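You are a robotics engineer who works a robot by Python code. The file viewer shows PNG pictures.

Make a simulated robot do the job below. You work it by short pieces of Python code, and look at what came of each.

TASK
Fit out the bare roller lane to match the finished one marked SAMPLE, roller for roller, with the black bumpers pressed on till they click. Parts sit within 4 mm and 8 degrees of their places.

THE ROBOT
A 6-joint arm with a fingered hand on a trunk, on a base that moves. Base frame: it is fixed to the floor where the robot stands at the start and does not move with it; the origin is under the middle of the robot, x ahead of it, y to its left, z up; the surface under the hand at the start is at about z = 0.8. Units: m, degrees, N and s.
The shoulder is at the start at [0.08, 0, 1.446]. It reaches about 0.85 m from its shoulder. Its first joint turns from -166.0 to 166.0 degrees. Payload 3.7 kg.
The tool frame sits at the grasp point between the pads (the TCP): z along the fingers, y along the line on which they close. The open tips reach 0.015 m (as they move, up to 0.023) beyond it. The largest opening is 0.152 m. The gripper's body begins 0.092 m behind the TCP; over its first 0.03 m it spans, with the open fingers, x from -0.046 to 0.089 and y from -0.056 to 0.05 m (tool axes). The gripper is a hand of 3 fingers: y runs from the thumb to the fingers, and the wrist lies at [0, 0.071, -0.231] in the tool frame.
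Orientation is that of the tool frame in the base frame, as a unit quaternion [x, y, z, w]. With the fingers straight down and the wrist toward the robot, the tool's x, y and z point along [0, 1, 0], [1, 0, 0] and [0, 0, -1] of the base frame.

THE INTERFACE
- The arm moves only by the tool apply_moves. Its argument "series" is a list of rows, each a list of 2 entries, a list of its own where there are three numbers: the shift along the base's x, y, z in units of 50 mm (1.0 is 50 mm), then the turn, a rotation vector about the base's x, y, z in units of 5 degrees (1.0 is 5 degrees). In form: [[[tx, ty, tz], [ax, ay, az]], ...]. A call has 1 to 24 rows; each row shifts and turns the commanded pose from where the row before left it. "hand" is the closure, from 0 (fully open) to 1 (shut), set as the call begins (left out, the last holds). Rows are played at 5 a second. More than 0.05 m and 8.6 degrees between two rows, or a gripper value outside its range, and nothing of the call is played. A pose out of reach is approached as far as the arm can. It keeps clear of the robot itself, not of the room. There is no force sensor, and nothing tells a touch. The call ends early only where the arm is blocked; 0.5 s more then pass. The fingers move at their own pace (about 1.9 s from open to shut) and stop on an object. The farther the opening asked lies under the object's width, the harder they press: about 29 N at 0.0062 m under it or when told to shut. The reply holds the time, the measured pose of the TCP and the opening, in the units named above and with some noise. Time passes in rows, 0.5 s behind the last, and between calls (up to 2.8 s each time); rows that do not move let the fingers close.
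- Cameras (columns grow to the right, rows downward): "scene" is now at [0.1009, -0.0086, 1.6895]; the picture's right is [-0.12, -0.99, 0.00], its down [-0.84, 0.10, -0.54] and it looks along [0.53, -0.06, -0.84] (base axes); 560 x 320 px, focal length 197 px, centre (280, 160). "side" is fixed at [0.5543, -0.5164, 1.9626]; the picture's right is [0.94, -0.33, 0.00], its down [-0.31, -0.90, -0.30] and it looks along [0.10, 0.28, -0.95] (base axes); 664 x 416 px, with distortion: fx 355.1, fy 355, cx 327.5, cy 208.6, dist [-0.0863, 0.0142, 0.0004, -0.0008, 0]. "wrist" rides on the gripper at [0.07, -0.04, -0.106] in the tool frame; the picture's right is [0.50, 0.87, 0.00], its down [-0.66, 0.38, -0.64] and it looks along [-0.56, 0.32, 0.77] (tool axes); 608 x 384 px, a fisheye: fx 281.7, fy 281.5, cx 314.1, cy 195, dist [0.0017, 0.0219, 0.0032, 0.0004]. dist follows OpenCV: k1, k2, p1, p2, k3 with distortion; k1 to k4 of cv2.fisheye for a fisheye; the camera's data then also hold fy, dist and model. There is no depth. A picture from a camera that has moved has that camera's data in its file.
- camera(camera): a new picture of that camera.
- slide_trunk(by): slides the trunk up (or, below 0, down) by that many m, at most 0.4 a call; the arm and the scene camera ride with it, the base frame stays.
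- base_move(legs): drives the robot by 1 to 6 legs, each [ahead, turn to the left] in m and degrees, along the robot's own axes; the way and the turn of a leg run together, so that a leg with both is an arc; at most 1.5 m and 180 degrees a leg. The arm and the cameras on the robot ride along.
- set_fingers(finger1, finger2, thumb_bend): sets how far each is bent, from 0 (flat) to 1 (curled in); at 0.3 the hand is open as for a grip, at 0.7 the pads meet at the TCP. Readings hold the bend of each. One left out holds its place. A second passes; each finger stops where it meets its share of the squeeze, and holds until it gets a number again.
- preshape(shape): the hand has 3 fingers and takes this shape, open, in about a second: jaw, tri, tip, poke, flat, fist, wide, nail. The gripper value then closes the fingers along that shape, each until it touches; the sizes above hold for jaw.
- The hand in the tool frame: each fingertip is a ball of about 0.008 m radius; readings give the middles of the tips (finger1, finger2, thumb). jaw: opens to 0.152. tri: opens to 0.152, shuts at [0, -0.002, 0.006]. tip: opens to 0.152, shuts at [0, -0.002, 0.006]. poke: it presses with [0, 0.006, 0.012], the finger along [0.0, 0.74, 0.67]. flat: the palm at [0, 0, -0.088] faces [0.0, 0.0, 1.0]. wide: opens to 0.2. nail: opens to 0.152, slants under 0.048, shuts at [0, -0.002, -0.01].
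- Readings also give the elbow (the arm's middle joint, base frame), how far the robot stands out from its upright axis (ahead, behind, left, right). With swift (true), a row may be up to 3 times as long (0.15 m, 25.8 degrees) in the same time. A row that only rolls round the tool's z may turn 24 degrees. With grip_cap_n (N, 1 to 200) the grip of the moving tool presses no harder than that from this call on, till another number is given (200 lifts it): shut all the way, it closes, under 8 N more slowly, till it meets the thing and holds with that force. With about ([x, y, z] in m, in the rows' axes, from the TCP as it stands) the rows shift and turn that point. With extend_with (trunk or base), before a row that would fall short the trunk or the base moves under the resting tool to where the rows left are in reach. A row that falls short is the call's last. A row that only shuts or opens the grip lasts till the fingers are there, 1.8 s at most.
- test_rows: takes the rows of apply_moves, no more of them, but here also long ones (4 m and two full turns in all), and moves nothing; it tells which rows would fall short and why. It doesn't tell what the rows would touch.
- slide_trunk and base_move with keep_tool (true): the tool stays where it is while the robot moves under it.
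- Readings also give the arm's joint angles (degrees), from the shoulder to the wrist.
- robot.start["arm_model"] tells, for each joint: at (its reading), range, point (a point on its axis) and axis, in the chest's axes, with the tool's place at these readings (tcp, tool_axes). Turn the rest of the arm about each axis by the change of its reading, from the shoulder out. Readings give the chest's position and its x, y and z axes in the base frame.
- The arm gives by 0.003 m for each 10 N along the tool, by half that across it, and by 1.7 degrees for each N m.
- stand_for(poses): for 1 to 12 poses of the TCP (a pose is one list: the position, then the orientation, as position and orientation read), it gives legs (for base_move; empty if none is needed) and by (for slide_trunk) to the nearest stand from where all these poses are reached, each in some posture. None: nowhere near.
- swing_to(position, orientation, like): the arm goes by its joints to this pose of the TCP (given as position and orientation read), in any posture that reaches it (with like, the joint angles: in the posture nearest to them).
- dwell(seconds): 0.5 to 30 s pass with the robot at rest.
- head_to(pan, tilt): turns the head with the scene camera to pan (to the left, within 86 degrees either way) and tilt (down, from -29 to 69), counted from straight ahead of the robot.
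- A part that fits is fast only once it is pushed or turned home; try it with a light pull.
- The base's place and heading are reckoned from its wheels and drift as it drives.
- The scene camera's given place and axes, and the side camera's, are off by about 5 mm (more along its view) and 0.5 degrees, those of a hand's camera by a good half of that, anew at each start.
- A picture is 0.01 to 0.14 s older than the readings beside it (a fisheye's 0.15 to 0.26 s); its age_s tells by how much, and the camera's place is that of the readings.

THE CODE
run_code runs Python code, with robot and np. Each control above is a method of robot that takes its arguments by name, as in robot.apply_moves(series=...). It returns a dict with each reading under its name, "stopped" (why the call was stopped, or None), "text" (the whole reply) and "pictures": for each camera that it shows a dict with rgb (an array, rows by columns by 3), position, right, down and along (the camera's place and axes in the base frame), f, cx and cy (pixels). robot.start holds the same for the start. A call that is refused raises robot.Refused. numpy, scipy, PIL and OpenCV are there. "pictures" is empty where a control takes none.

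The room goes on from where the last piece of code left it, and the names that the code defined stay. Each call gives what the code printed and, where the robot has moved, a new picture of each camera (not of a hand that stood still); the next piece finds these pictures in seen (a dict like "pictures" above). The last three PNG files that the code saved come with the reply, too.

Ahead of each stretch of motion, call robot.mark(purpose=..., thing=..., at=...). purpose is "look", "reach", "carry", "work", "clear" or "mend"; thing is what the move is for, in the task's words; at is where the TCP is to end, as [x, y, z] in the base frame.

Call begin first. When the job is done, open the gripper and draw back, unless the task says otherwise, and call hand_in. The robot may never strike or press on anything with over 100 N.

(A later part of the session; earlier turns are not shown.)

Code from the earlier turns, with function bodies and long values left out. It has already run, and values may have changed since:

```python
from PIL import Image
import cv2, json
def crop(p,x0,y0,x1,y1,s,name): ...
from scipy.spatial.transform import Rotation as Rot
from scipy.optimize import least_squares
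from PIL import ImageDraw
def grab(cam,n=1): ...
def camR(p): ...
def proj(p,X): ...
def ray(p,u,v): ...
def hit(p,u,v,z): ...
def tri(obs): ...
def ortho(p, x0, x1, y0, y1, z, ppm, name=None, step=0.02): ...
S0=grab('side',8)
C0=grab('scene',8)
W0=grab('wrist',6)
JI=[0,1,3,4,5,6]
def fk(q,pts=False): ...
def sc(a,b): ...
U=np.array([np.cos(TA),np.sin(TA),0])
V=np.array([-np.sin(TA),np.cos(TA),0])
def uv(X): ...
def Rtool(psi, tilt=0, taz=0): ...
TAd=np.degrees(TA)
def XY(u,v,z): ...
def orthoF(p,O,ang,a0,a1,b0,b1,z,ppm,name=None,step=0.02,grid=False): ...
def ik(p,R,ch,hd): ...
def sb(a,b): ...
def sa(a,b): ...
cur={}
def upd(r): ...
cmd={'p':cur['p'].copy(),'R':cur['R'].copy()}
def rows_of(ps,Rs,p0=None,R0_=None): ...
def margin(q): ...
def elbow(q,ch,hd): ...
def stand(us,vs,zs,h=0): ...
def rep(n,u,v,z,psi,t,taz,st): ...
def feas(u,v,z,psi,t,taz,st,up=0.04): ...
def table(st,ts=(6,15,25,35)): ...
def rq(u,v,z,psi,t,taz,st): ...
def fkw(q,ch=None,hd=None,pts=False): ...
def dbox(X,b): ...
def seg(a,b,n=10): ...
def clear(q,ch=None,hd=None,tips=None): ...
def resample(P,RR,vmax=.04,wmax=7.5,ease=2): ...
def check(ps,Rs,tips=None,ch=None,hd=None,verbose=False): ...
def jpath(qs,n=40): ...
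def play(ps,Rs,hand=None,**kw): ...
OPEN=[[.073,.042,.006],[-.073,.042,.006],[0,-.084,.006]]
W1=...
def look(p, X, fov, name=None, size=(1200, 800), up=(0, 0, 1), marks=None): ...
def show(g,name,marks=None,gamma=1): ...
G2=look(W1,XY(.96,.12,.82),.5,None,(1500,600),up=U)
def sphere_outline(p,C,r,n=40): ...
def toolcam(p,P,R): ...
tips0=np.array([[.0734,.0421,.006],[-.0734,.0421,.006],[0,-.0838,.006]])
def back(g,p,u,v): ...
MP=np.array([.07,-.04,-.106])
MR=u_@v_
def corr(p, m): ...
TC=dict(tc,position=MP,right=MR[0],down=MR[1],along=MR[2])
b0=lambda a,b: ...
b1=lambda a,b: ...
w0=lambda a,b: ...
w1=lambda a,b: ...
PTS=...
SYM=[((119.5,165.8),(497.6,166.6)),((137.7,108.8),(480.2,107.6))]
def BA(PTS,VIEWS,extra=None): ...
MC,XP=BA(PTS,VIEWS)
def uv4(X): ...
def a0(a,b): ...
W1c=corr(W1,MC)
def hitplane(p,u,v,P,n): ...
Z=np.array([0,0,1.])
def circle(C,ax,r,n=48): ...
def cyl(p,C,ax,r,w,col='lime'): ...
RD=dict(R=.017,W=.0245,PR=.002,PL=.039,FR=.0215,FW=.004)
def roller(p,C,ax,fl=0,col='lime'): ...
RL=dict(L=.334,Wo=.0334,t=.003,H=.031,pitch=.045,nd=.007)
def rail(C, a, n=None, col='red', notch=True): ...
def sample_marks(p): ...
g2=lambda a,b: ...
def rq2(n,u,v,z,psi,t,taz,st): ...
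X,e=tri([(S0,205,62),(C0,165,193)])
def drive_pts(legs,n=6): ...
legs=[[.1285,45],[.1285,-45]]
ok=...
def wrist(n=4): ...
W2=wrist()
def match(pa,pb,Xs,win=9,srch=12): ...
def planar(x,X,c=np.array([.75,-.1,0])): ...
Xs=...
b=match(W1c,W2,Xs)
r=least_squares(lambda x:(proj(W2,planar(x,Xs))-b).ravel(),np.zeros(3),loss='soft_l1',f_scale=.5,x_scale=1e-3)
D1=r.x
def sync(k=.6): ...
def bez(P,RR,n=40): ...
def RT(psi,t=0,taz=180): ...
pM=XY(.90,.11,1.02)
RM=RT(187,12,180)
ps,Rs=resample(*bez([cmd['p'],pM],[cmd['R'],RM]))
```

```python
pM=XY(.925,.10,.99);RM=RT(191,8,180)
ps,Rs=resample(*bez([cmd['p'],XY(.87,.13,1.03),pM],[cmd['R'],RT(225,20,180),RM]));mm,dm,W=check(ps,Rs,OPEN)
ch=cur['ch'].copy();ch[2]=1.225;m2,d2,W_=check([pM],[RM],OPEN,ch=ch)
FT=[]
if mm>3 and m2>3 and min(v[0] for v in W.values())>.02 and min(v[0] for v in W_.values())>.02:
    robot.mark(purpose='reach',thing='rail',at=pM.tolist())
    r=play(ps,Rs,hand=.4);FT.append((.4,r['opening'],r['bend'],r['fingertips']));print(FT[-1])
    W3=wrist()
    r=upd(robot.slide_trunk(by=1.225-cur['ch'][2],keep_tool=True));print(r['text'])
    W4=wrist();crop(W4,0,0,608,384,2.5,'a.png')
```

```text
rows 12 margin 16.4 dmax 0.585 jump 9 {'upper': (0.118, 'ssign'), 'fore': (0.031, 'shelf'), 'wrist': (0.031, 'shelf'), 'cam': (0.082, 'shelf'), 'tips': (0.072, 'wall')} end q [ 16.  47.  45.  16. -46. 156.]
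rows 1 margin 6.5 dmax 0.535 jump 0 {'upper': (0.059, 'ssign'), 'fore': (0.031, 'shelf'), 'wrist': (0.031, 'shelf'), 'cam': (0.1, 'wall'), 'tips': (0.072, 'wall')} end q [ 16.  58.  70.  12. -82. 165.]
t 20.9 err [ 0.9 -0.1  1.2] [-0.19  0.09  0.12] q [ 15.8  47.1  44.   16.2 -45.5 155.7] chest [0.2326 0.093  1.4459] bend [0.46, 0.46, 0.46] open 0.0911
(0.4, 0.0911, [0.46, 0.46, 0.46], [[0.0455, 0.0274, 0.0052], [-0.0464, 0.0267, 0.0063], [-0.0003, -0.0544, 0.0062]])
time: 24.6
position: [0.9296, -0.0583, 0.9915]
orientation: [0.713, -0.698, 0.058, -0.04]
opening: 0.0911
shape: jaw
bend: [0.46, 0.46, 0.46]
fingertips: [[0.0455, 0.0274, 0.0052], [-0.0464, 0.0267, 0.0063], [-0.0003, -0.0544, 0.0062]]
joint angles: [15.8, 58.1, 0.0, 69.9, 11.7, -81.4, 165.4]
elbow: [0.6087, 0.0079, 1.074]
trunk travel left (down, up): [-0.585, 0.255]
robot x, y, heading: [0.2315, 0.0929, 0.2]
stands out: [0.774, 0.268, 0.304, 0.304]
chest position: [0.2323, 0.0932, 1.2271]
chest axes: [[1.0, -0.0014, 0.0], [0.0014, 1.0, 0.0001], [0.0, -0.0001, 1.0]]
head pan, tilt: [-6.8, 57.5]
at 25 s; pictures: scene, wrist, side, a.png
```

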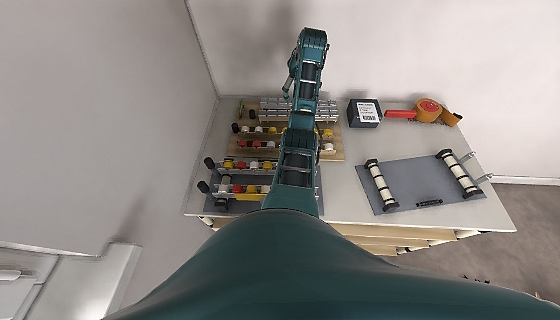

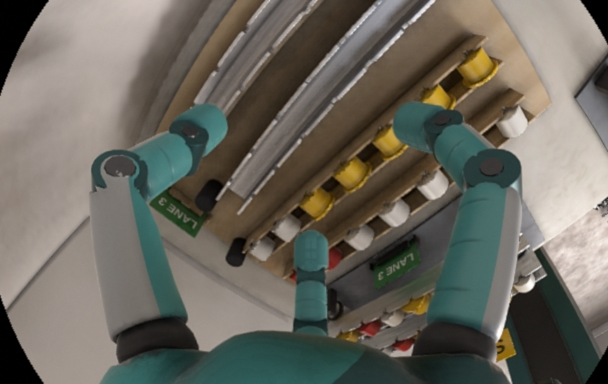

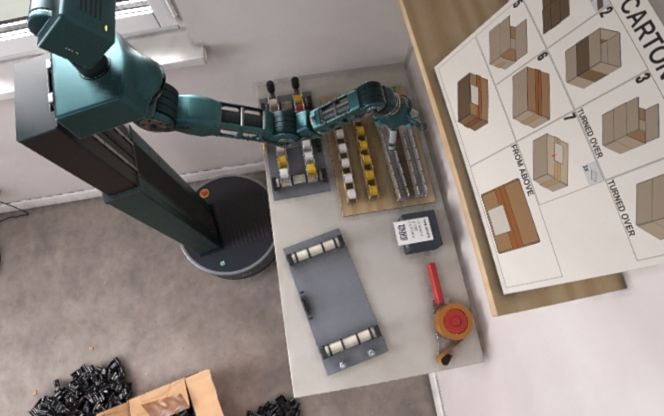

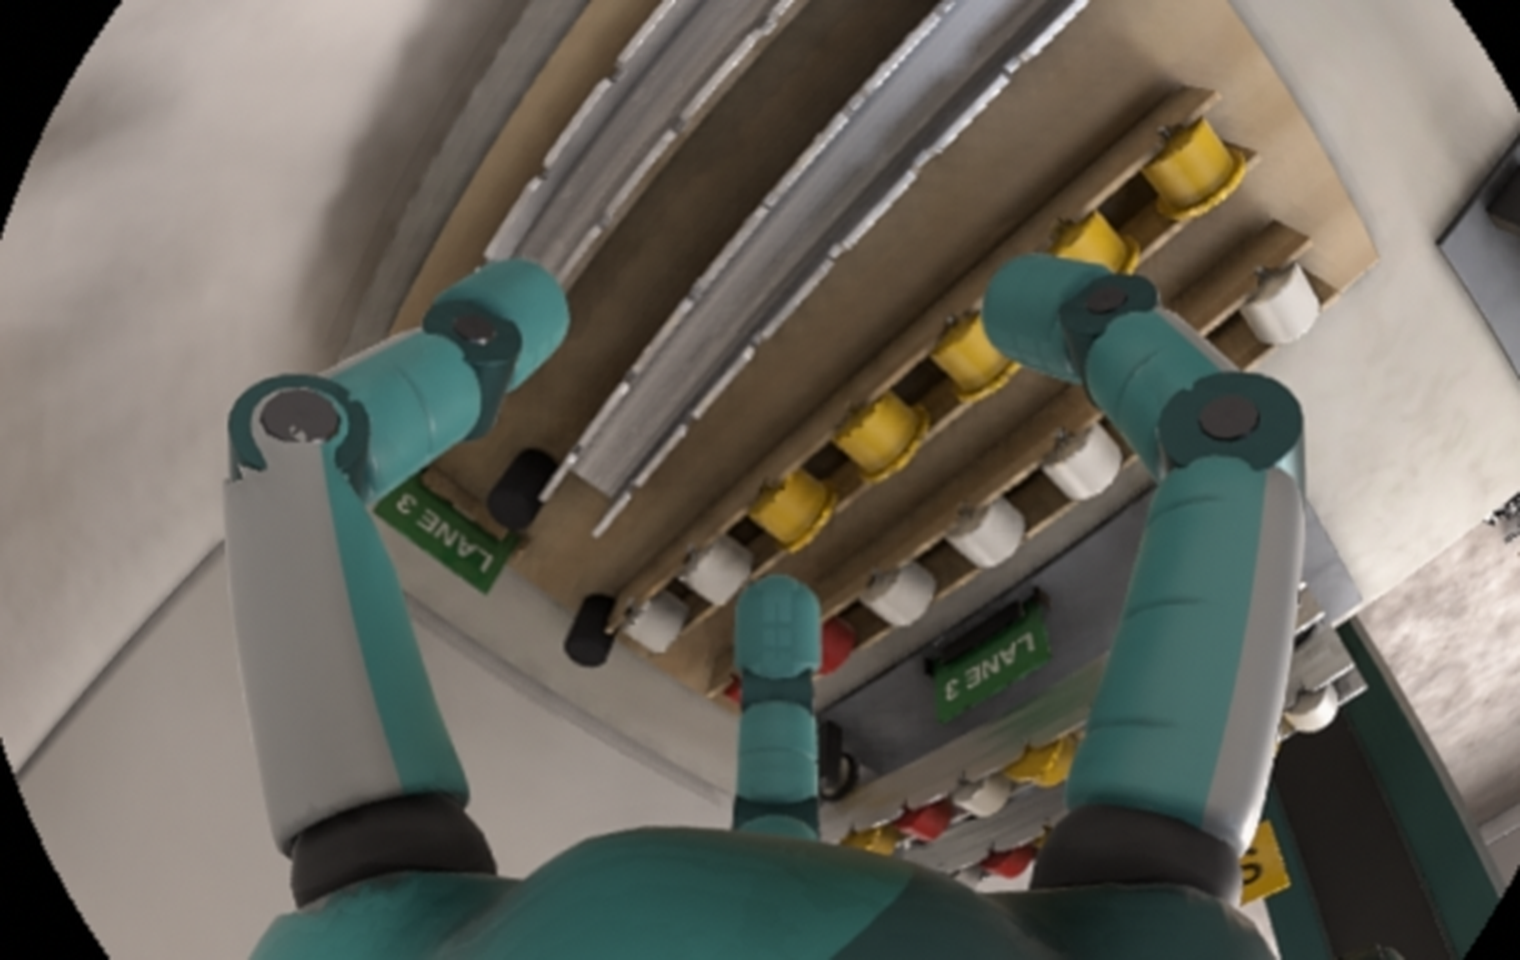

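```python
orthoF(W4,(0,0),TAd,0.73,1.06,-0.08,0.38,0.85,3200,'a.png',0.02)
orthoF(W2,(0,0),TAd,0.73,1.06,-0.10,0.38,0.85,3200,'b.png',0.02)
```

```text
at 25 s; pictures: a.png, b.png
```

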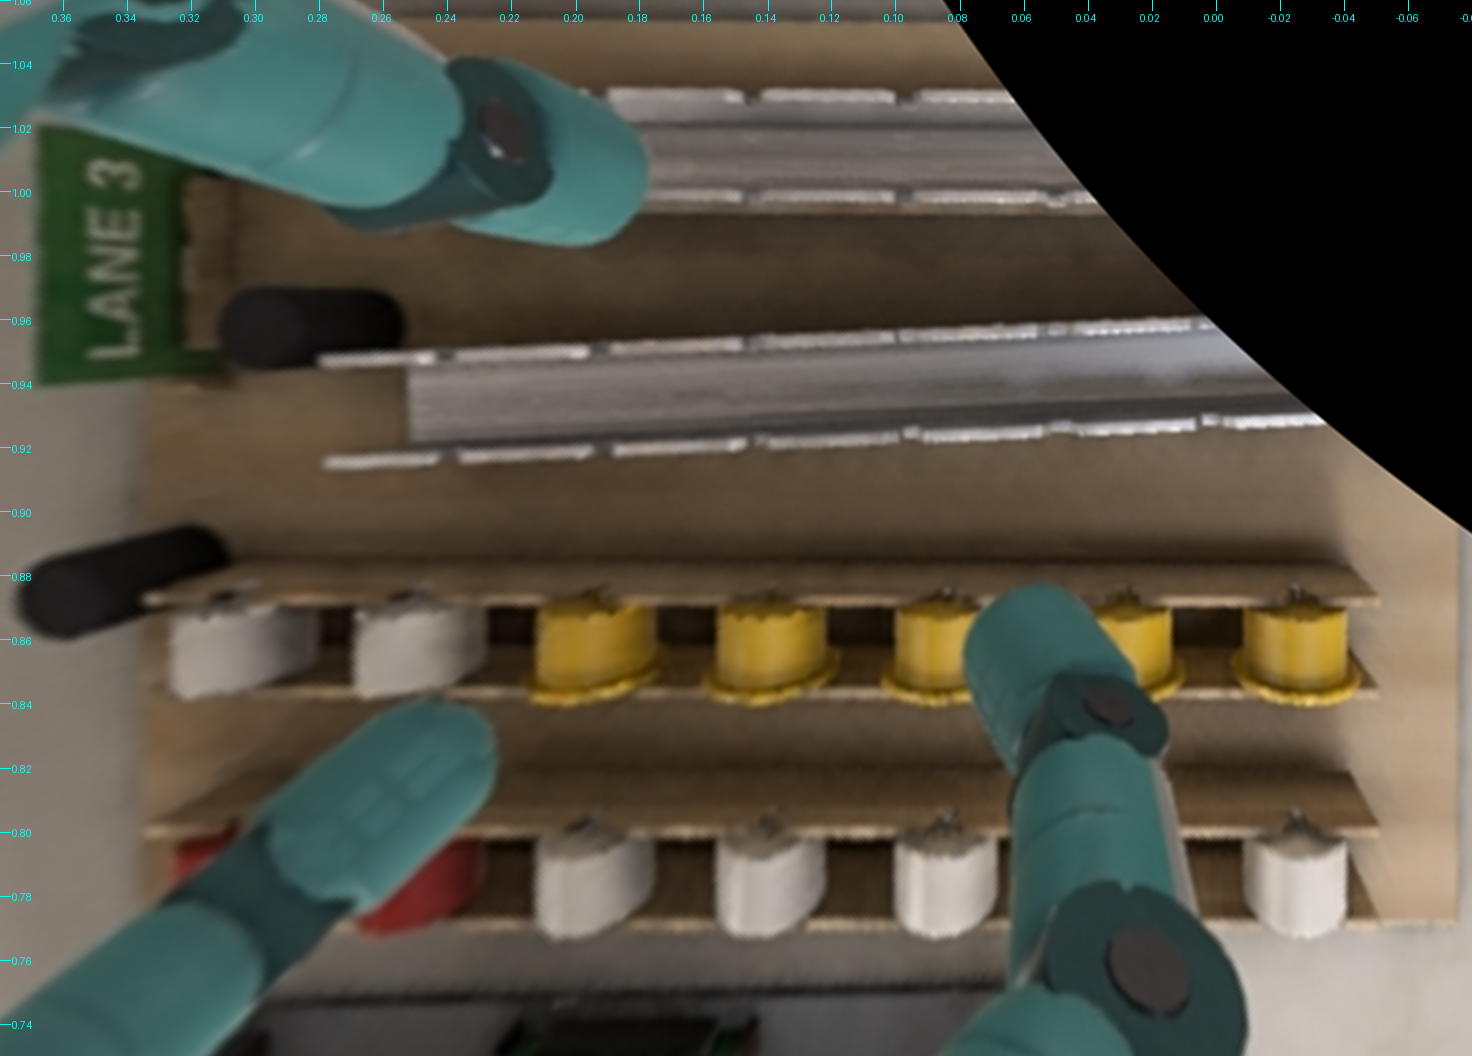

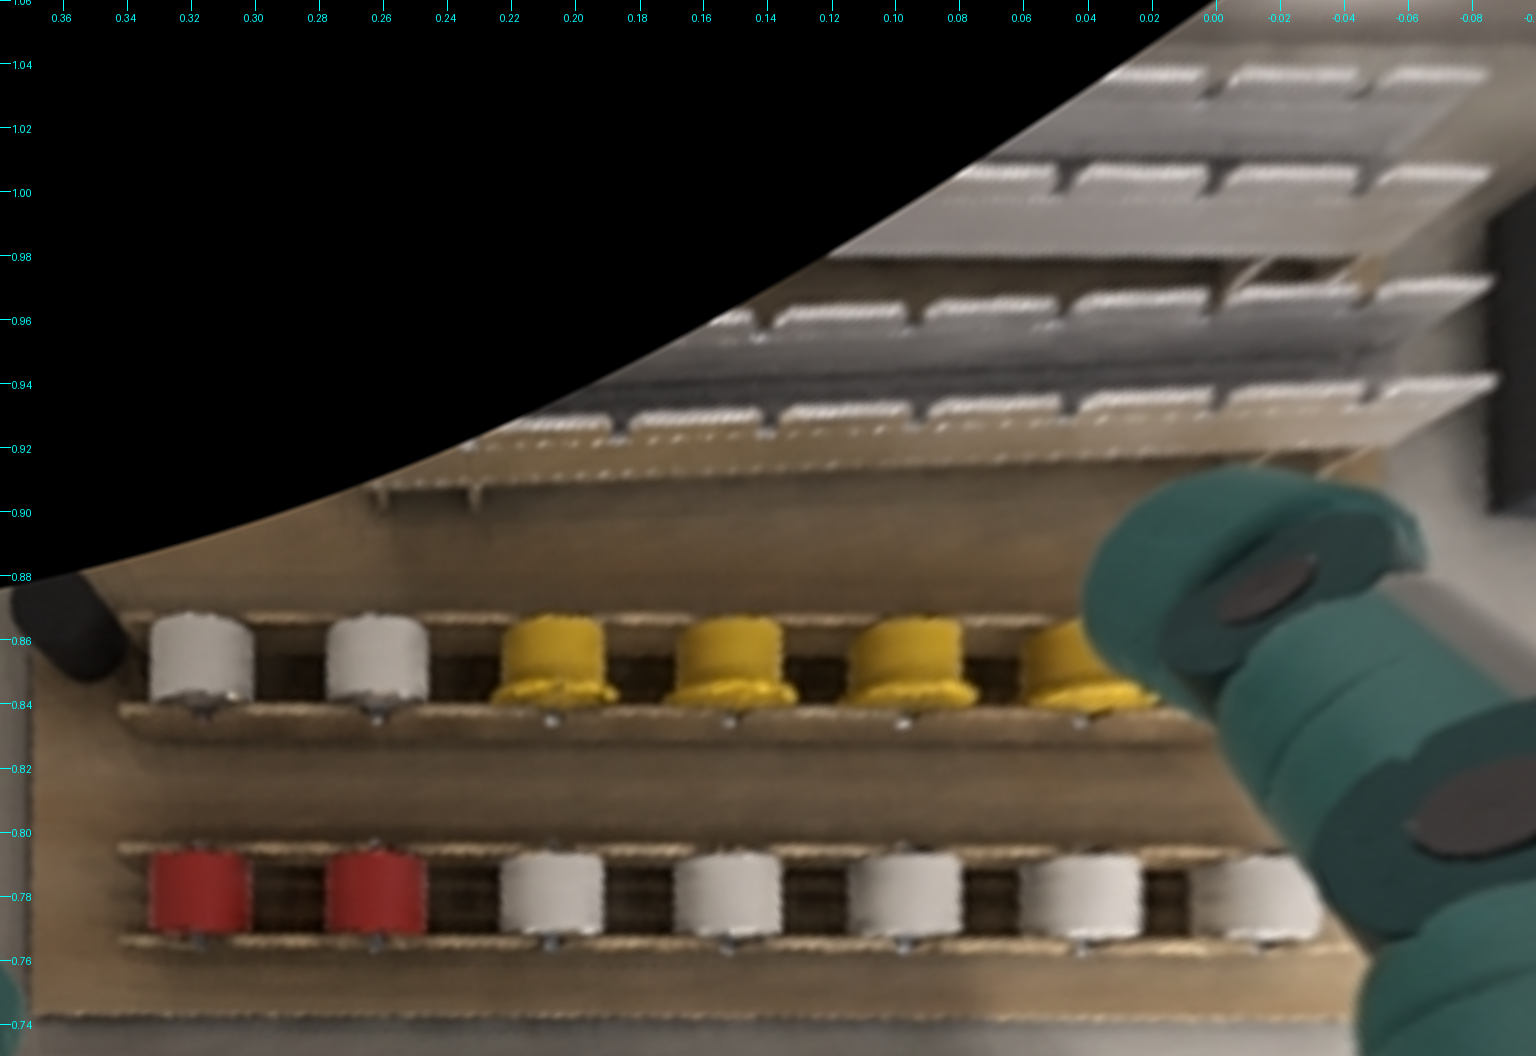

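```python
def uncorr(p,m):
    g=dict(p);C=Rot.from_rotvec(-m[3:6]).as_matrix()@camR(p);g['position']=p['position']-C.T@m[:3];g['right'],g['down'],g['along']=C;return g
RAW={'W0':(W0,0),'W1':(W1,0),'W2':(uncorr(W2,MC),1),'W4':(uncorr(W4,MC),1)}
PAR={}  # name: [value, prior mean, prior sd]
def par(n,v,sd): v=np.atleast_1d(np.array(v,float));PAR[n]=[v.copy(),v.copy(),np.broadcast_to(np.array(sd,float),v.shape).copy()]
def G(n): return PAR[n][0]
par('m',np.zeros(6),[.002]*3+[np.radians(.3)]*3);PAR['m'][0]=MC.copy()
par('F0',-D1,[.02,.02,.02]);par('sym',[MP+ray(TC,*s[0])*.1 for s in SYM],.02)
OBS=[]
def obs(view,fn,px,sd=.6,tag=''):
    if 'dv'+view not in PAR and view!='T': par('dv'+view,np.zeros(6),[.0005]*3+[np.radians(.12)]*3)
    OBS.append((view,fn,np.array(px,float),sd,tag))
def camof(view):
    if view=='T': return corr(TC,G('m'))
    p,fr=RAW[view];g=corr(corr(p,G('dv'+view)),G('m'))
    if 'F%d'%fr in PAR:   # world (frame 1) -> that frame is planar(F); put the camera into the world
        x=G('F%d'%fr);c=np.array([.75,-.1,0]);Rz=Rot.from_euler('z',-x[2])
        g['position']=Rz.apply(g['position']-c-np.array([x[0],x[1],0]))+c
        for k in('right','down','along'): g[k]=Rz.apply(g[k])
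    return g
def solve(free=None,quiet=False,only=None):
    names=[n for n in PAR if free is None or n in free];sz=[PAR[n][0].size for n in names]
    O=[o for o in OBS if only is None or o[0] in only];views=sorted(set(o[0] for o in O));by={v:[o for o in O if o[0]==v] for v in views}
    def f(x):
        i=0;res=[]
        for n,s in zip(names,sz): PAR[n][0]=x[i:i+s].reshape(PAR[n][0].shape);i+=s;res.append(((PAR[n][0]-PAR[n][1])/PAR[n][2]).ravel())
        for v in views:
            c=camof(v);X=np.array([o[1]() for o in by[v]]);e=(proj(c,X)-np.array([o[2] for o in by[v]]))/np.array([np.broadcast_to(o[3],2) for o in by[v]])
            res.append((e/np.sqrt(np.sqrt(1+(e/2)**2))).ravel())
        return np.concatenate(res)
    r=least_squares(f,np.concatenate([PAR[n][0].ravel() for n in names]),x_scale=1e-3,method='lm');f(r.x)
    sd=np.sqrt(np.diag(np.linalg.pinv(r.jac.T@r.jac)));i=0;SD={}
    for n,s in zip(names,sz): SD[n]=sd[i:i+s];i+=s
    if not quiet:
        print('cost %.1f n %d'%(2*r.cost,2*len(O)),{v:round(float(np.sqrt(np.mean((proj(camof(v),np.array([o[1]() for o in by[v]]))-np.array([o[2] for o in by[v]]))[:,0]**2))),2) for v in views})
        if 'm' in SD: print('m',(G('m')[:3]*1e3).round(2),np.degrees(G('m')[3:]).round(2),'sd',(SD['m'][:3]*1e3).round(2),np.degrees(SD['m'][3:]).round(2))
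    return SD
mir=np.eye(3)-2*np.outer(MR[0],MR[0])
for i,s_ in enumerate(SYM): obs('T',lambda i=i:G('sym')[i],s_[0],.5);obs('T',lambda i=i:mir@G('sym')[i],s_[1],.5)
obs('T',lambda:tips0[1],(311.3,280),(.5,100))
def axes(a): return np.cos(a)*V-np.sin(a)*U,np.cos(a)*U+np.sin(a)*V   # along (to the left), across (away)
par('rl',[.0465,.0305,.176],[.003,.003,.02])   # pitch, wall spacing, half length
par('rN',[.94,.095,.855,.045],[.05,.05,.05,.2]);par('rF',[1.017,.095,.855,0],[.05,.05,.05,.2])
def railpt(n,i,side,dz=0):
    u,v,z,a=G(n);A,N=axes(a);pi,w,h=G('rl');s=np.sign(i)*h if abs(i)==4 else i*pi
    return XY(u,v,z+dz)+A*s+N*side*w/2
par('tr',[.782,.152,.838,0,.058,.074,.0305,.006,.036,.2],[.05,.05,.05,.05,.005,.005,.003,.004,.004,.02]) # u,v,top z,angle,pitch,row gap,wall spacing,axle depth,pin length,half length
def traypt(row,i,side,kind):
    u,v,z,a,pi,g,w,dp,pl,h=G('tr');A,N=axes(a);c=XY(u,v,z)+N*g*row
    if kind=='end': return c+A*h*i+N*side*w/2
    return c+A*pi*i+N*side*pl/2-Z*dp
def oa(view,p,a1,b1,ppm,z): return lambda c,r:proj(p,XY(a1-r/ppm,b1-c/ppm,z))
o4=oa('W4',W4,1.06,.38,3200,.85);o2=oa('W2',W2,1.06,.38,3200,.85)
def railobs(view,o,n,side,d):
    for i,px in d.items(): obs(view,lambda n=n,i=i,side=side:railpt(n,i,side),o(*px))
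railobs('W4',o4,'rN',-1,{4:(324,463),3:(450,459),2:(603,453),1:(757,444),0:(910,436),-1:(1058,430),-2:(1210,422)})
railobs('W4',o4,'rN',1,{4:(319,360),3:(445,356),2:(600,349),1:(753,343),0:(905,336),-1:(1052,329),-2:(1200,322)})
railobs('W2',o2,'rN',-1,{2:(621,420),1:(771,413),0:(921,406),-1:(1071,400),-2:(1222,393),-3:(1373,386),-4:(1497,380)})
railobs('W2',o2,'rN',1,{1:(767,314),0:(916,307),-1:(1067,301),-2:(1218,294),-3:(1370,287),-4:(1493,281)})
railobs('W4',o4,'rF',-1,{1:(752,197),0:(905,197),-1:(1055,198)});railobs('W4',o4,'rF',1,{1:(752,95),0:(906,96)})
railobs('W2',o2,'rF',-1,{-1:(1067,171),-2:(1218,171),-3:(1370,172),-4:(1492,172)});railobs('W2',o2,'rF',1,{-2:(1217,73),-3:(1370,74),-4:(1488,74)})
def trobs(view,o,L):
    for row,i,side,kind,px in L: obs(view,lambda row=row,i=i,side=side,kind=kind:traypt(row,i,side,kind),o(*px),.7)
trobs('W4',o4,[(1,1,1,'end',(143,600)),(0,1,1,'end',(143,832)),(1,-1,1,'end',(1380,601)),(1,-1,-1,'end',(1380,694)),(0,-1,1,'end',(1380,831)),(0,-1,-1,'end',(1380,923)),
  (0,1,1,'pin',(588,816)),(0,0,1,'pin',(770,817)),(0,-1,1,'pin',(948,818)),(0,-3,1,'pin',(1297,816)),(1,1,1,'pin',(597,592)),(1,0,1,'pin',(773,593)),(1,-1,1,'pin',(948,594)),(1,-3,1,'pin',(1297,592))])
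trobs('W2',o2,[(1,1,1,'end',(118,618)),(1,1,-1,'end',(118,709)),(0,1,1,'end',(118,849)),(0,1,-1,'end',(118,940)),(1,2,-1,'pin',(377,719)),(1,1,-1,'pin',(552,720)),(1,0,-1,'pin',(729,721)),(1,-1,-1,'pin',(904,722)),(1,-2,-1,'pin',(1080,722)),
  (0,3,-1,'pin',(200,944)),(0,2,-1,'pin',(377,945)),(0,1,-1,'pin',(552,946)),(0,0,-1,'pin',(727,947)),(0,-1,-1,'pin',(904,948)),(0,-2,-1,'pin',(1081,949)),(0,-3,-1,'pin',(1260,949)),(0,2,1,'pin',(375,843)),(0,3,1,'pin',(199,843))])
for n,(row,i) in dict(tw199=(0,1),tw142=(0,0),ty199=(1,1),ty142=(1,0)).items() | {'tw-03':(0,-3)}.items():
    for k,a,b in PTS[n]: obs('W%d'%k,lambda row=row,i=i:traypt(row,i,-1,'pin'),(a,b),.8)
par('sE',[XP[n] for n in('FF','FN','NF','NN')],.05)
for j,n in enumerate(('FF','FN','NF','NN')):
    for k,a,b in PTS[n]: obs('W%d'%k,lambda j=j:G('sE')[j],(a,b),.7)
SD=solve()
def pp(*ns):
    for n in ns: print(n,G(n).round(4),'sd',(SD[n]*1e3).round(1) if n in SD else '')
pp('rl','rN','rF','tr','F0');print([uv4(x) for x in G('sE')]);print({n:(G(n)*1e3).round(1) for n in PAR if n.startswith('dv')})
```

```text
cost 67.8 n 188 {'T': 0.26, 'W0': 0.28, 'W1': 0.68, 'W2': 0.28, 'W4': 0.49}
m [ 1.92  0.18 -0.46] [-0.1   0.08  0.12] sd [0.41 1.2  1.65] [0.15 0.12 0.08]
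rl [0.0456 0.0304 0.1745] sd [0.2 0.3 0.9]
rN [0.9404 0.0958 0.8597 0.0442] sd [1.  0.7 1.9 2.7]
rF [ 1.0124  0.0959  0.8595 -0.0045] sd [1.3 0.8 2.1 4.3]
tr [ 0.7792  0.1459  0.8393 -0.0042  0.0579  0.0742  0.03    0.0051  0.033
  0.1996] sd [0.9 0.6 2.1 2.5 0.3 0.4 0.6 0.9 0.5 0.9]
F0 [-0.0027  0.0054  0.0046] sd [1.4 1.2 5.3]
[array([0.6726, 0.0345, 0.8827]), array([0.6424, 0.0347, 0.8832]), array([0.5836, 0.0328, 0.8824]), array([0.5535, 0.0333, 0.8839])]
{'dvW4': array([-0.4, -0.2,  0.3, -3.2,  1.8,  0.2]), 'dvW2': array([ 0.2,  0.5, -0. ,  2.6,  0.5, -0.8]), 'dvW0': array([ 0.2, -0.3, -0.2, -0.6, -0.9, -1.1]), 'dvW1': array([ 0.4,  0.1, -0.1,  0.9, -2.6,  1.7])}
at 25 s; pictures: none, as the robot has not moved
```

```python
MC=G('m').copy();T=camof('T')
for nm,pts in dict(h0=[(119.5,165.8),(137.7,108.8)],h4=[(119.5,165.8),(473/2.5-.5,329/2.5-.5)]).items():
    print(nm,[hitplane(T,*p,np.array([.0105,0,0]),np.array([1.,0,0])).round(4) for p in pts])
T['rgb']=W4['rgb']
# thumb side view in its own plane
ys=np.linspace(-.11,-.02,900);zs=np.linspace(-.09,.025,1150)
X=np.stack([np.full((1150,900),.004),np.repeat(ys[None],1150,0),np.repeat(zs[:,None],900,1)],-1);w=proj(T,X).astype(np.float32)
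im=Image.fromarray(cv2.remap(T['rgb'],w[...,0],w[...,1],cv2.INTER_CUBIC));d=ImageDraw.Draw(im)
for y in np.arange(-.11,-.02,.01): d.line([(y+.11)*1e4,0,(y+.11)*1e4,1150],fill=(255,255,0));d.text(((y+.11)*1e4+2,2),'%.2f'%y,fill='red')
for z in np.arange(-.09,.025,.01): d.line([0,(z+.09)*1e4,900,(z+.09)*1e4],fill=(255,255,0));d.text((2,(z+.09)*1e4+2),'%.2f'%z,fill='red')
cy,cz=(-.0536+.11)*1e4,(.006+.09)*1e4;d.ellipse([cy-80,cz-80,cy+80,cz+80],outline='red');im.resize((630,805)).save('a.png')
```

```text
h0 [array([ 0.0105, -0.0683, -0.0491]), array([ 0.0105, -0.0791, -0.019 ])]
h4 [array([ 0.0105, -0.0683, -0.0491]), array([ 0.0105, -0.0568, -0.0188])]
at 25 s; pictures: a.png
```

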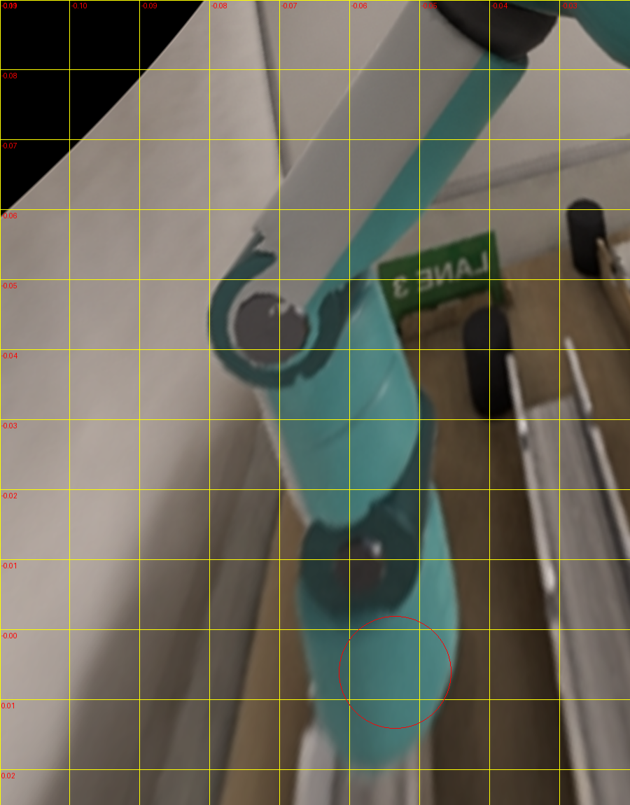

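```python
RL.update(L=.349,pitch=.0457,nd=.005);RD.update(R=.0163,W=.0235,PL=.033,FR=.021,FW=.003)
def tipsr(r): return np.array([[.866*r,.5*r,.006],[-.866*r,.5*r,.006],[0,-r,.006]])
def hand_for(r): return (.084-r)/.076
def rail_grasp(n,t,dyaw,depth):
    u,v,z,a=G(n);R=RT(180+np.degrees(a)+dyaw,t,180+np.degrees(a))
    return XY(u,v,z-depth)-R@np.array([0,-.0082,.006]),R
def goto(P,RR,hand=None,tips=None,vmax=.04,wmax=7.5,go=True,minclear=.004,**kw):
    ps,Rs=resample(*bez([cmd['p']]+list(P),[cmd['R']]+list(RR)),vmax=vmax,wmax=wmax);mm,dm,W=check(ps,Rs,tips)
    assert mm>1 and dm<.6062 and min(v[0] for v in W.values())>minclear
    if go: return play(ps,Rs,hand,**kw)
def shot(name,n=4):
    p=grab('wrist',n);RAW[name]=(p,FRAME);return corr(p,G('m'))
FRAME=1
pG,RG_=rail_grasp('rN',2,1.5,.014)
check([pG],[RG_]);sync()
robot.mark(purpose='reach',thing='rail',at=pG.tolist())
r=goto([pG+Z*.08,pG+Z*.04],[RG_,RG_],hand=hand_for(.043));FT.append((hand_for(.043),r['opening'],r['bend'],r['fingertips']));print(FT[-1])
W5=shot('W5')
def rail_marks(n,col='red'): u,v,z,a=G(n);return rail(XY(u,v,z),axes(a)[0],col=col)
def tipmarks(p,r=None,P=None,R=None):
    P=cur['p'] if P is None else P;R=cur['R'] if R is None else R
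    return [(sphere_outline(p,P+R@np.array(t),.008),'cyan') for t in (cur['r']['fingertips'] if r is None else r)]
def big(p,s=2.5):
    g=dict(p);g['rgb']=cv2.resize(p['rgb'],None,fx=s,fy=s,interpolation=cv2.INTER_CUBIC);g['f']=p['f']*s;g['fy']=p.get('fy',p['f'])*s;g['cx']=(p['cx']+.5)*s-.5;g['cy']=(p['cy']+.5)*s-.5;return g
show(big(W5),'a.png',rail_marks('rN')+rail_marks('rF')+tipmarks(W5),.85)
```

```text
Traceback (most recent call last):
  File "code25", line 16, in <module>
    check([pG],[RG_]);sync()
    ~~~~~^^^^^^^^^^^^
  File "code11", line 33, in check
    q,d=ik(a,b,ch,hd);dm=max(dm,d);mm=min(mm,margin(q))
        ~~^^^^^^^^^^^
  File "code6", line 27, in ik
    e=np.arccos(c);q4=e+o1-o2
                      ~~~~^~~
TypeError: unsupported operand type(s) for -: 'float' and 'function'
at 25 s; pictures: none, as the robot has not moved
```

```python
def _mk():
    p_z,R_z,L_z=fk(np.zeros(7),True);SH=np.array([0.0799,0,0]);WR=R_z.T@(L_z[4]-p_z)
    a1=L_z[2]-SH;a2=L_z[4]-L_z[2];l1=np.hypot(a1[0],a1[2]);l2=np.hypot(a2[0],a2[2]);o1=np.arctan2(a1[0],-a1[2]);o2=np.arctan2(a2[0],-a2[2])
    def ik(p,R,ch,hd):
        Rz=Rot.from_euler('z',hd,degrees=True).as_matrix();p=Rz.T@(np.asarray(p)-ch);R=Rz.T@R
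        w=p+R@WR-SH;az=np.arctan2(w[1],w[0]);r=np.hypot(w[0],w[1]);d=np.hypot(r,w[2]);c=(d*d-l1*l1-l2*l2)/(2*l1*l2)
        if abs(c)>1: return None,d
        e=np.arccos(c);q4=e+o1-o2;q2=np.arctan2(r,-w[2])-np.arctan2(l2*np.sin(e),l1+l2*np.cos(e))-o1
        Ra=Rot.from_euler('z',az).as_matrix()@Rot.from_euler('y',-(q2+q4)).as_matrix()
        a,b,c=Rot.from_matrix(Ra.T@R@R_z.T).as_euler('ZYZ',degrees=True)
        return np.array([-np.degrees(az),np.degrees(q2),0,np.degrees(q4),-a,-b,-c]),d
    return ik
ik=_mk()
check([pG],[RG_]);sync()
robot.mark(purpose='reach',thing='rail',at=pG.tolist())
r=goto([pG+Z*.08,pG+Z*.04],[RG_,RG_],hand=hand_for(.043));FT.append((hand_for(.043),r['opening'],r['bend'],r['fingertips']));print(FT[-1])
W5=shot('W5')
def rail_marks(n,col='red'): u,v,z,a=G(n);return rail(XY(u,v,z),axes(a)[0],col=col)
def tipmarks(p,r=None,P=None,R=None):
    P=cur['p'] if P is None else P;R=cur['R'] if R is None else R
    return [(sphere_outline(p,P+R@np.array(t),.008),'cyan') for t in (cur['r']['fingertips'] if r is None else r)]
def big(p,s=2.5):
    g=dict(p);g['rgb']=cv2.resize(p['rgb'],None,fx=s,fy=s,interpolation=cv2.INTER_CUBIC);g['f']=p['f']*s;g['fy']=p.get('fy',p['f'])*s;g['cx']=(p['cx']+.5)*s-.5;g['cy']=(p['cy']+.5)*s-.5;return g
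show(big(W5),'a.png',rail_marks('rN')+rail_marks('rF')+tipmarks(W5),.85)
```

```text
rows 1 margin 3.0 dmax 0.583 jump 0 {'upper': (0.045, 'ssign'), 'fore': (0.055, 'ssign'), 'wrist': (0.069, 'tray'), 'cam': (0.077, 'tray')} end q [ 16.  55.  46.   7. -60. 169.]
rows 5 margin 1.9 dmax 0.574 jump 6 {'upper': (0.054, 'ssign'), 'fore': (0.033, 'shelf'), 'wrist': (0.033, 'shelf'), 'cam': (0.089, 'wall')} end q [ 16.  57.  52.   7. -67. 170.]
t 26.0 err [-0.4 -0.2 -1.2] [-0.    0.21  0.04] q [ 15.1  57.   51.4   6.7 -67.1 170.2] chest [0.2323 0.0932 1.2272] bend [0.52, 0.52, 0.51] open 0.0697
(0.5394736842105264, 0.0697, [0.52, 0.52, 0.51], [[0.0375, 0.0212, 0.0055], [-0.037, 0.0206, 0.006], [-0.0001, -0.0428, 0.0059]])
at 26 s; pictures: scene, wrist, side, a.png
```

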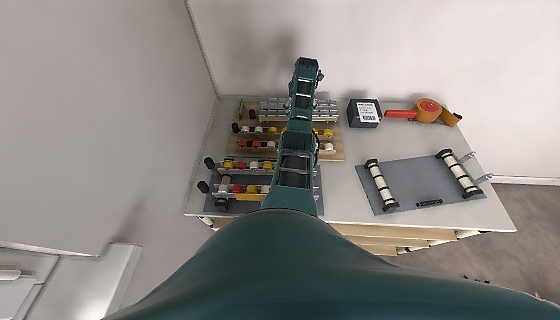

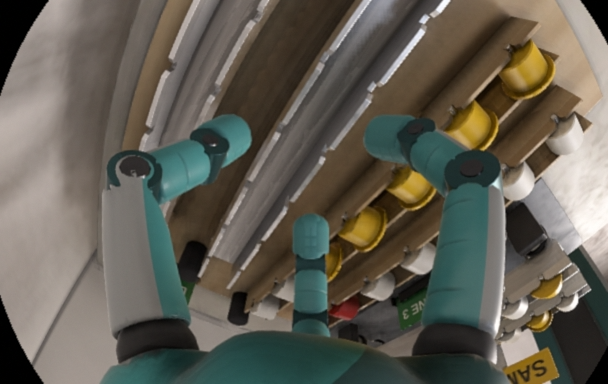

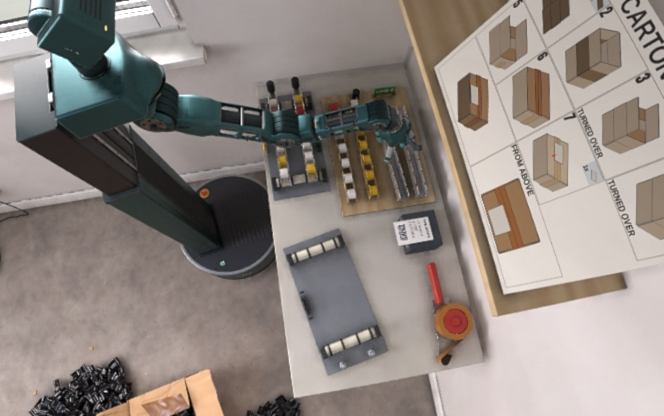

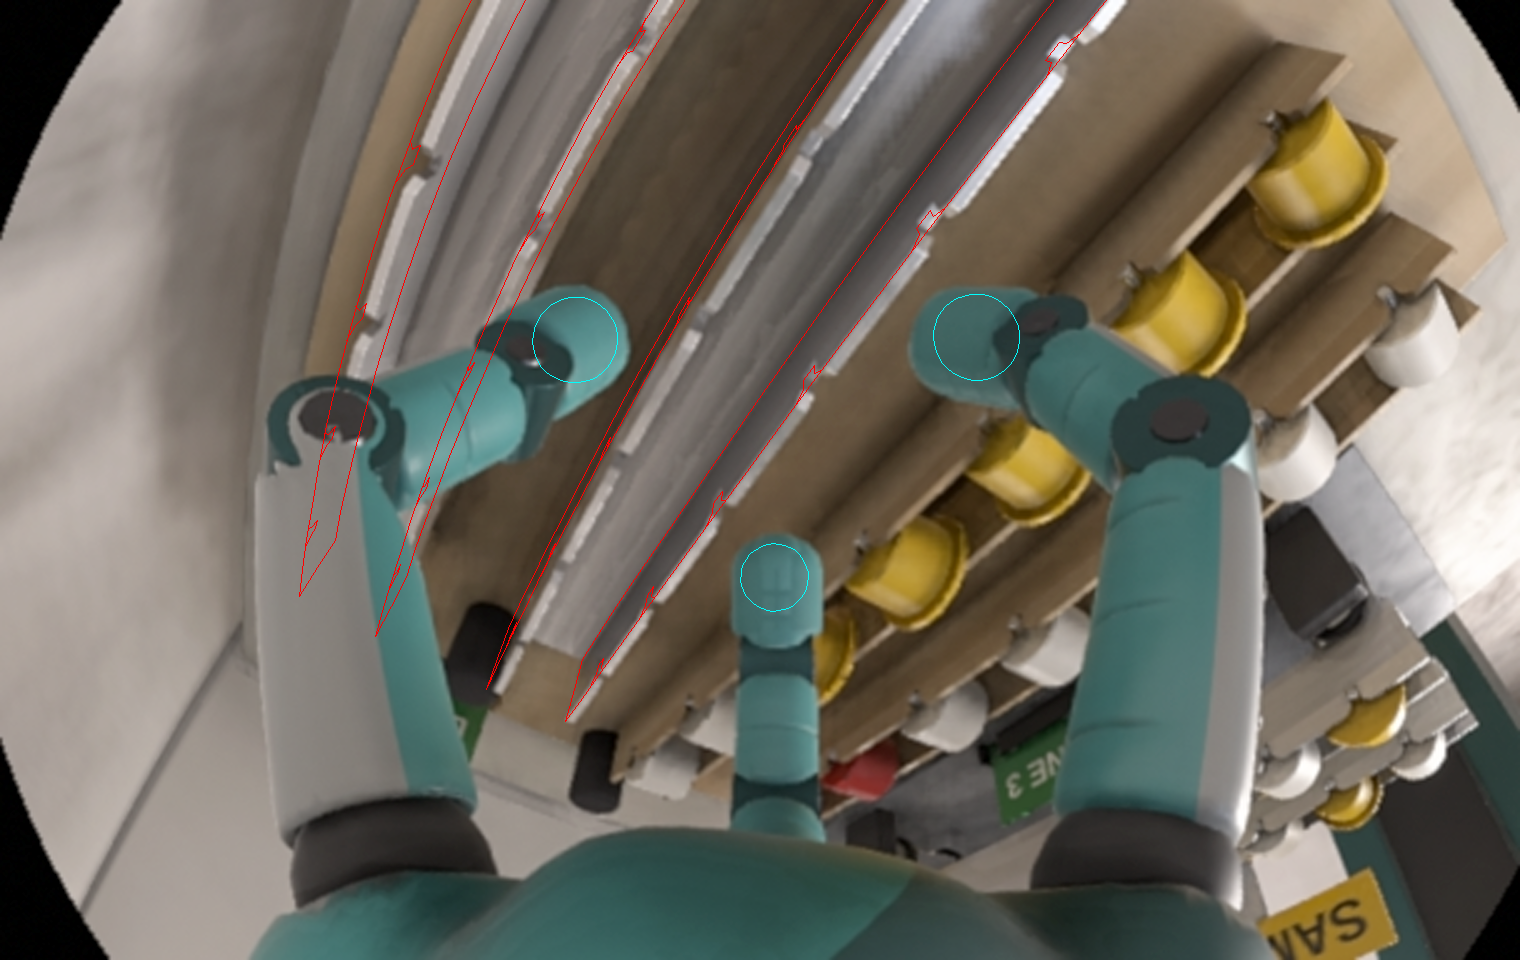

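```python
W5b=shot('W5')
print(W5['position'],W5b['position'],seen['wrist']['position'],W5['age_s'],W5b['age_s'])
Xs=np.array([railpt('rN',i,s) for i in(0,1,2) for s in(1,-1)]+[traypt(1,i,1,'pin') for i in(-3,-2,0)])
print((match(W5,W5b,Xs)-match(W5,W5,Xs)).round(2).T)
im=orthoF(W5b,(0,0),TAd,0.76,1.05,-0.06,0.30,0.858,4200,'a.png',0.02)
```

```text
[ 0.96210018 -0.13792493  0.99912471] [ 0.96210018 -0.13792493  0.99912471] [ 0.9638 -0.137   0.9987] 0.192 0.192
[[ 0.   -0.    0.05 -0.01  0.05  0.   -0.02 -0.02 -0.02]
 [ 0.07  0.04  0.04  0.07  0.02  0.02 -0.03 -0.01 -0.  ]]
at 26 s; pictures: a.png
```

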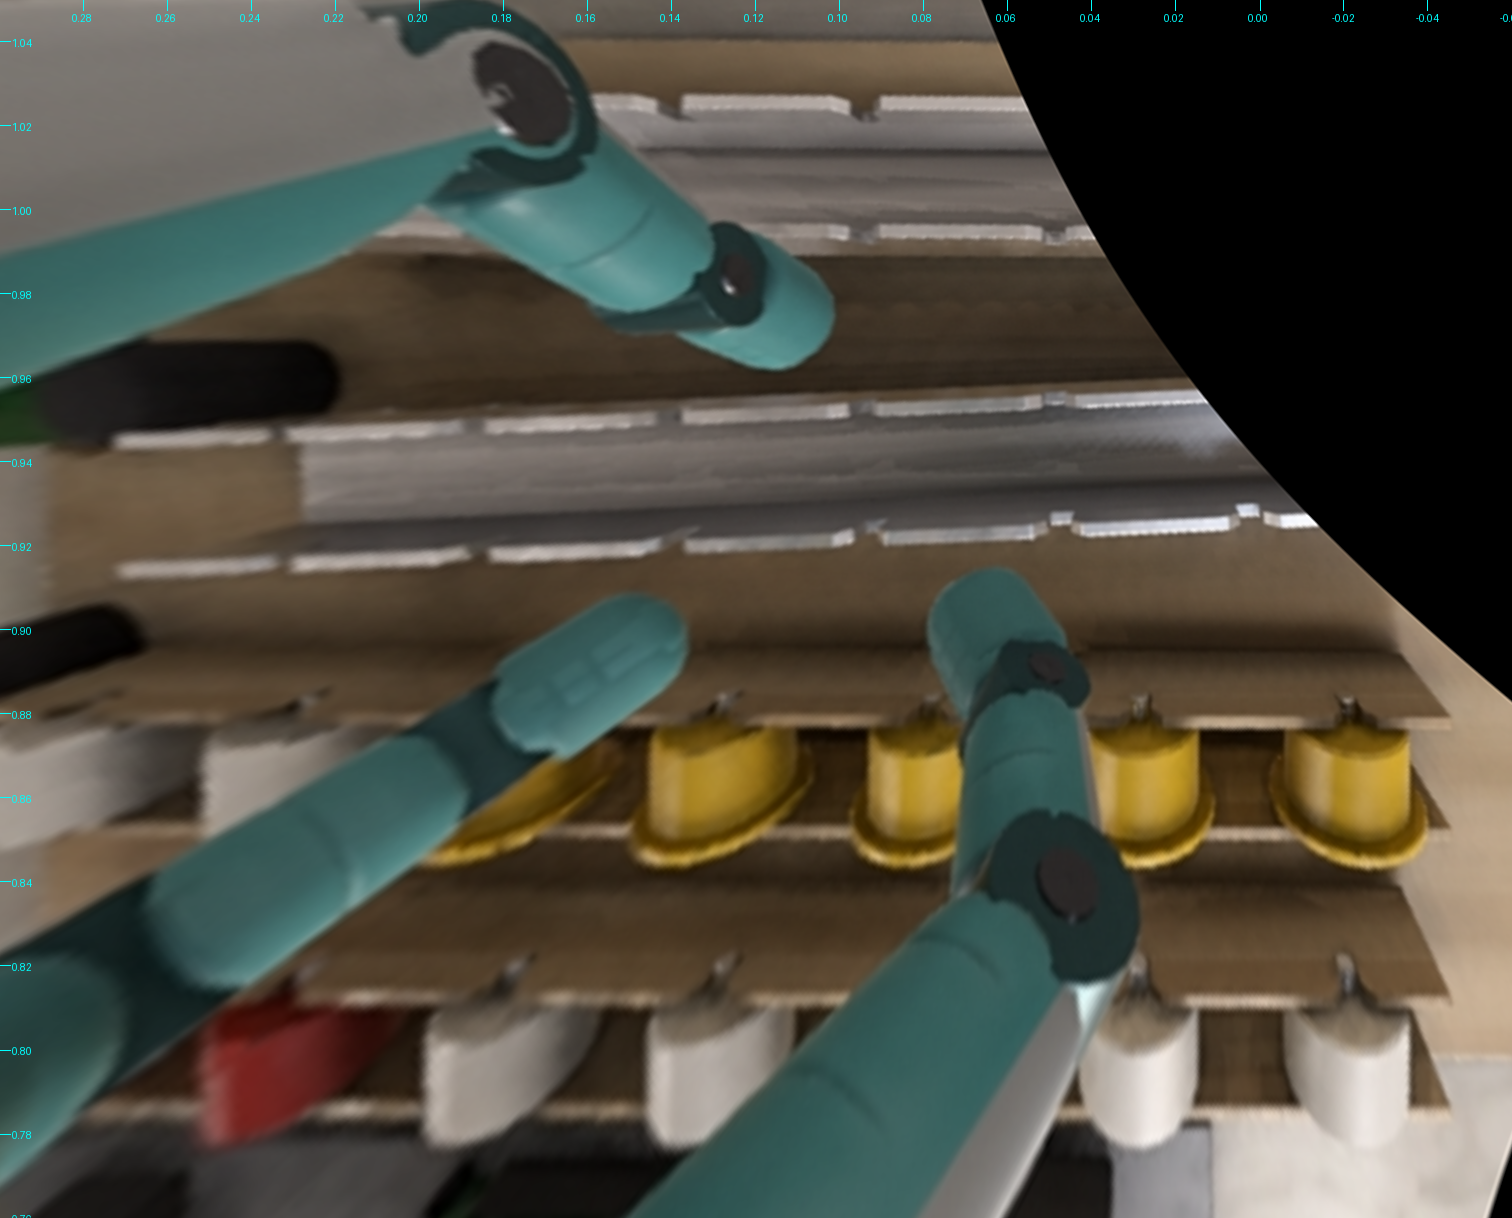

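```python
o5=oa('W5',W5b,1.05,.30,4200,.858)
railobs('W5',o5,'rN',-1,{4:(118,572),3:(284,563),2:(480,555),1:(673,547),0:(866,539),-1:(1059,530),-2:(1249,522)})
railobs('W5',o5,'rN',1,{4:(114,441),3:(280,434),2:(474,425),1:(669,416),0:(862,408),-1:(1055,401)})
railobs('W5',o5,'rF',-1,{0:(865,231),-1:(1055,232)});railobs('W5',o5,'rF',1,{1:(668,101),0:(864,103)})
trobs('W5',o5,[(1,-1,1,'end',(1450,722)),(1,-1,-1,'end',(1450,823)),(0,-1,1,'end',(1450,1001)),(0,-1,-1,'end',(1450,1111)),
 (1,-3,1,'pin',(1349,700)),(1,-2,1,'pin',(1143,699)),(1,0,1,'pin',(727,699)),(0,-3,1,'pin',(1345,960)),(0,-2,1,'pin',(1138,961)),(0,0,1,'pin',(730,962)),(0,1,1,'pin',(522,962))])
for i in range(5): OBS[i]=OBS[i][:3]+((2,100) if i==4 else 2.5,)+OBS[i][4:]
for n in PAR:
    if n.startswith('dv'): PAR[n][2]=np.array([.0007]*3+[np.radians(.15)]*3)
SD=solve();pp('rl','rN','rF','tr','F0');print({n:(G(n)*1e3).round(1) for n in PAR if n.startswith('dv')})
print(uv4(pG),uv4(rail_grasp('rN',2,1.5,.014)[0]))
```

```text
cost 115.4 n 244 {'T': 0.38, 'W0': 0.25, 'W1': 0.7, 'W2': 0.27, 'W4': 0.54, 'W5': 0.53}
m [ 1.91  1.47 -0.4 ] [-0.23  0.03 -0.02] sd [0.61 1.29 1.69] [0.13 0.13 0.19]
rl [0.0453 0.0304 0.174 ] sd [0.2 0.2 0.9]
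rN [0.9384 0.0949 0.8608 0.0405] sd [1.  0.9 1.8 4. ]
rF [ 1.0104  0.0949  0.8607 -0.0068] sd [1.2 1.1 1.9 4.9]
tr [ 0.7779  0.1456  0.8406 -0.0066  0.0578  0.0743  0.0295  0.0063  0.0332
  0.199 ] sd [0.9 0.7 1.9 4.  0.3 0.4 0.5 0.6 0.5 0.9]
F0 [-0.0012  0.0048  0.0048] sd [1.5 1.4 5.4]
{'dvW4': array([ 0.7, -0.3,  0.6, -2.6,  1.5, -0.3]), 'dvW2': array([ 0.4,  0.8,  0.1,  3.6,  2. , -1.6]), 'dvW0': array([ 0.1, -0.7, -0.1, -1.2,  0.4, -0.7]), 'dvW1': array([ 0.6, -0.1, -0.3,  0.3, -3.2,  2.8]), 'dvW5': array([-1.5,  0.5, -0.5, -1. , -0.6, -0.6])}
[0.932  0.0952 0.8514] [0.93   0.0943 0.8525]
at 26 s; pictures: none, as the robot has not moved
```

```python
MC=G('m').copy()
pG,RG_=rail_grasp('rN',2,1.8,.015);pG=pG-U*.0008
sync();robot.mark(purpose='reach',thing='rail',at=pG.tolist())
goto([pG],[RG_],vmax=.016)
def hold(n=1,hand=None,**kw): return play([cmd['p']]*n,[cmd['R']]*n,hand,**kw)
r=hold(1,1.0,grip_cap_n=25);print(r['fingertips'])
robot.mark(purpose='carry',thing='rail',at=(pG+Z*.1).tolist())
ps,Rs=resample(*bez([cmd['p'],pG+Z*.05,pG+Z*.1-V*.015-U*.01],[RG_]*3),vmax=.02);check(ps,Rs)
r=play(ps+ps[-1:],Rs+Rs[-1:]);print(r['fingertips'])
W6=shot('W6');P6=(cur['p'].copy(),cur['R'].copy())
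orthoF(W6,(0,0),TAd,0.86,1.0,-0.04,0.28,0.9608,4800,'a.png',0.02)
```

```text
rows 5 margin 2.1 dmax 0.581 jump 2 {'upper': (0.041, 'ssign'), 'fore': (0.051, 'ssign'), 'wrist': (0.069, 'tray'), 'cam': (0.077, 'tray')} end q [ 16.  55.  48.   7. -61. 169.]
t 27.2 err [-0.4  0.5 -0.3] [ 0.01  0.21 -0.05] q [ 15.2  54.7  47.5   7.2 -61.  169.2] chest [0.2323 0.0932 1.2272] bend [0.52, 0.52, 0.51] open 0.0704
t 28.9 err [-0.6  0.3  0.2] [ 0.01  0.21 -0.05] q [ 15.2  54.7  47.7   7.2 -61.1 169.2] chest [0.2321 0.0932 1.2272] bend [0.6, 0.61, 0.56] open 0.0426
[[0.0227, 0.0129, 0.0072], [-0.0216, 0.0131, 0.0062], [0.0001, -0.0356, 0.0063]]
rows 8 margin 2.1 dmax 0.580 jump 3 {'upper': (0.041, 'ssign'), 'fore': (0.047, 'shelf'), 'wrist': (0.047, 'shelf'), 'cam': (0.082, 'tray')} end q [ 17.  59.  61.   8. -79. 170.]
t 31.2 err [-0.1 -0.4 -0.3] [ 0.01  0.21 -0.05] q [ 16.9  58.6  61.4   7.5 -78.8 170. ] chest [0.2323 0.0932 1.2272] bend [0.71, 0.68, 0.65] open 0.0077
[[0.0045, 0.0022, 0.0056], [-0.0101, 0.0059, 0.0074], [0.0002, -0.0175, 0.006]]
at 31 s; pictures: scene, wrist, side, a.png
```

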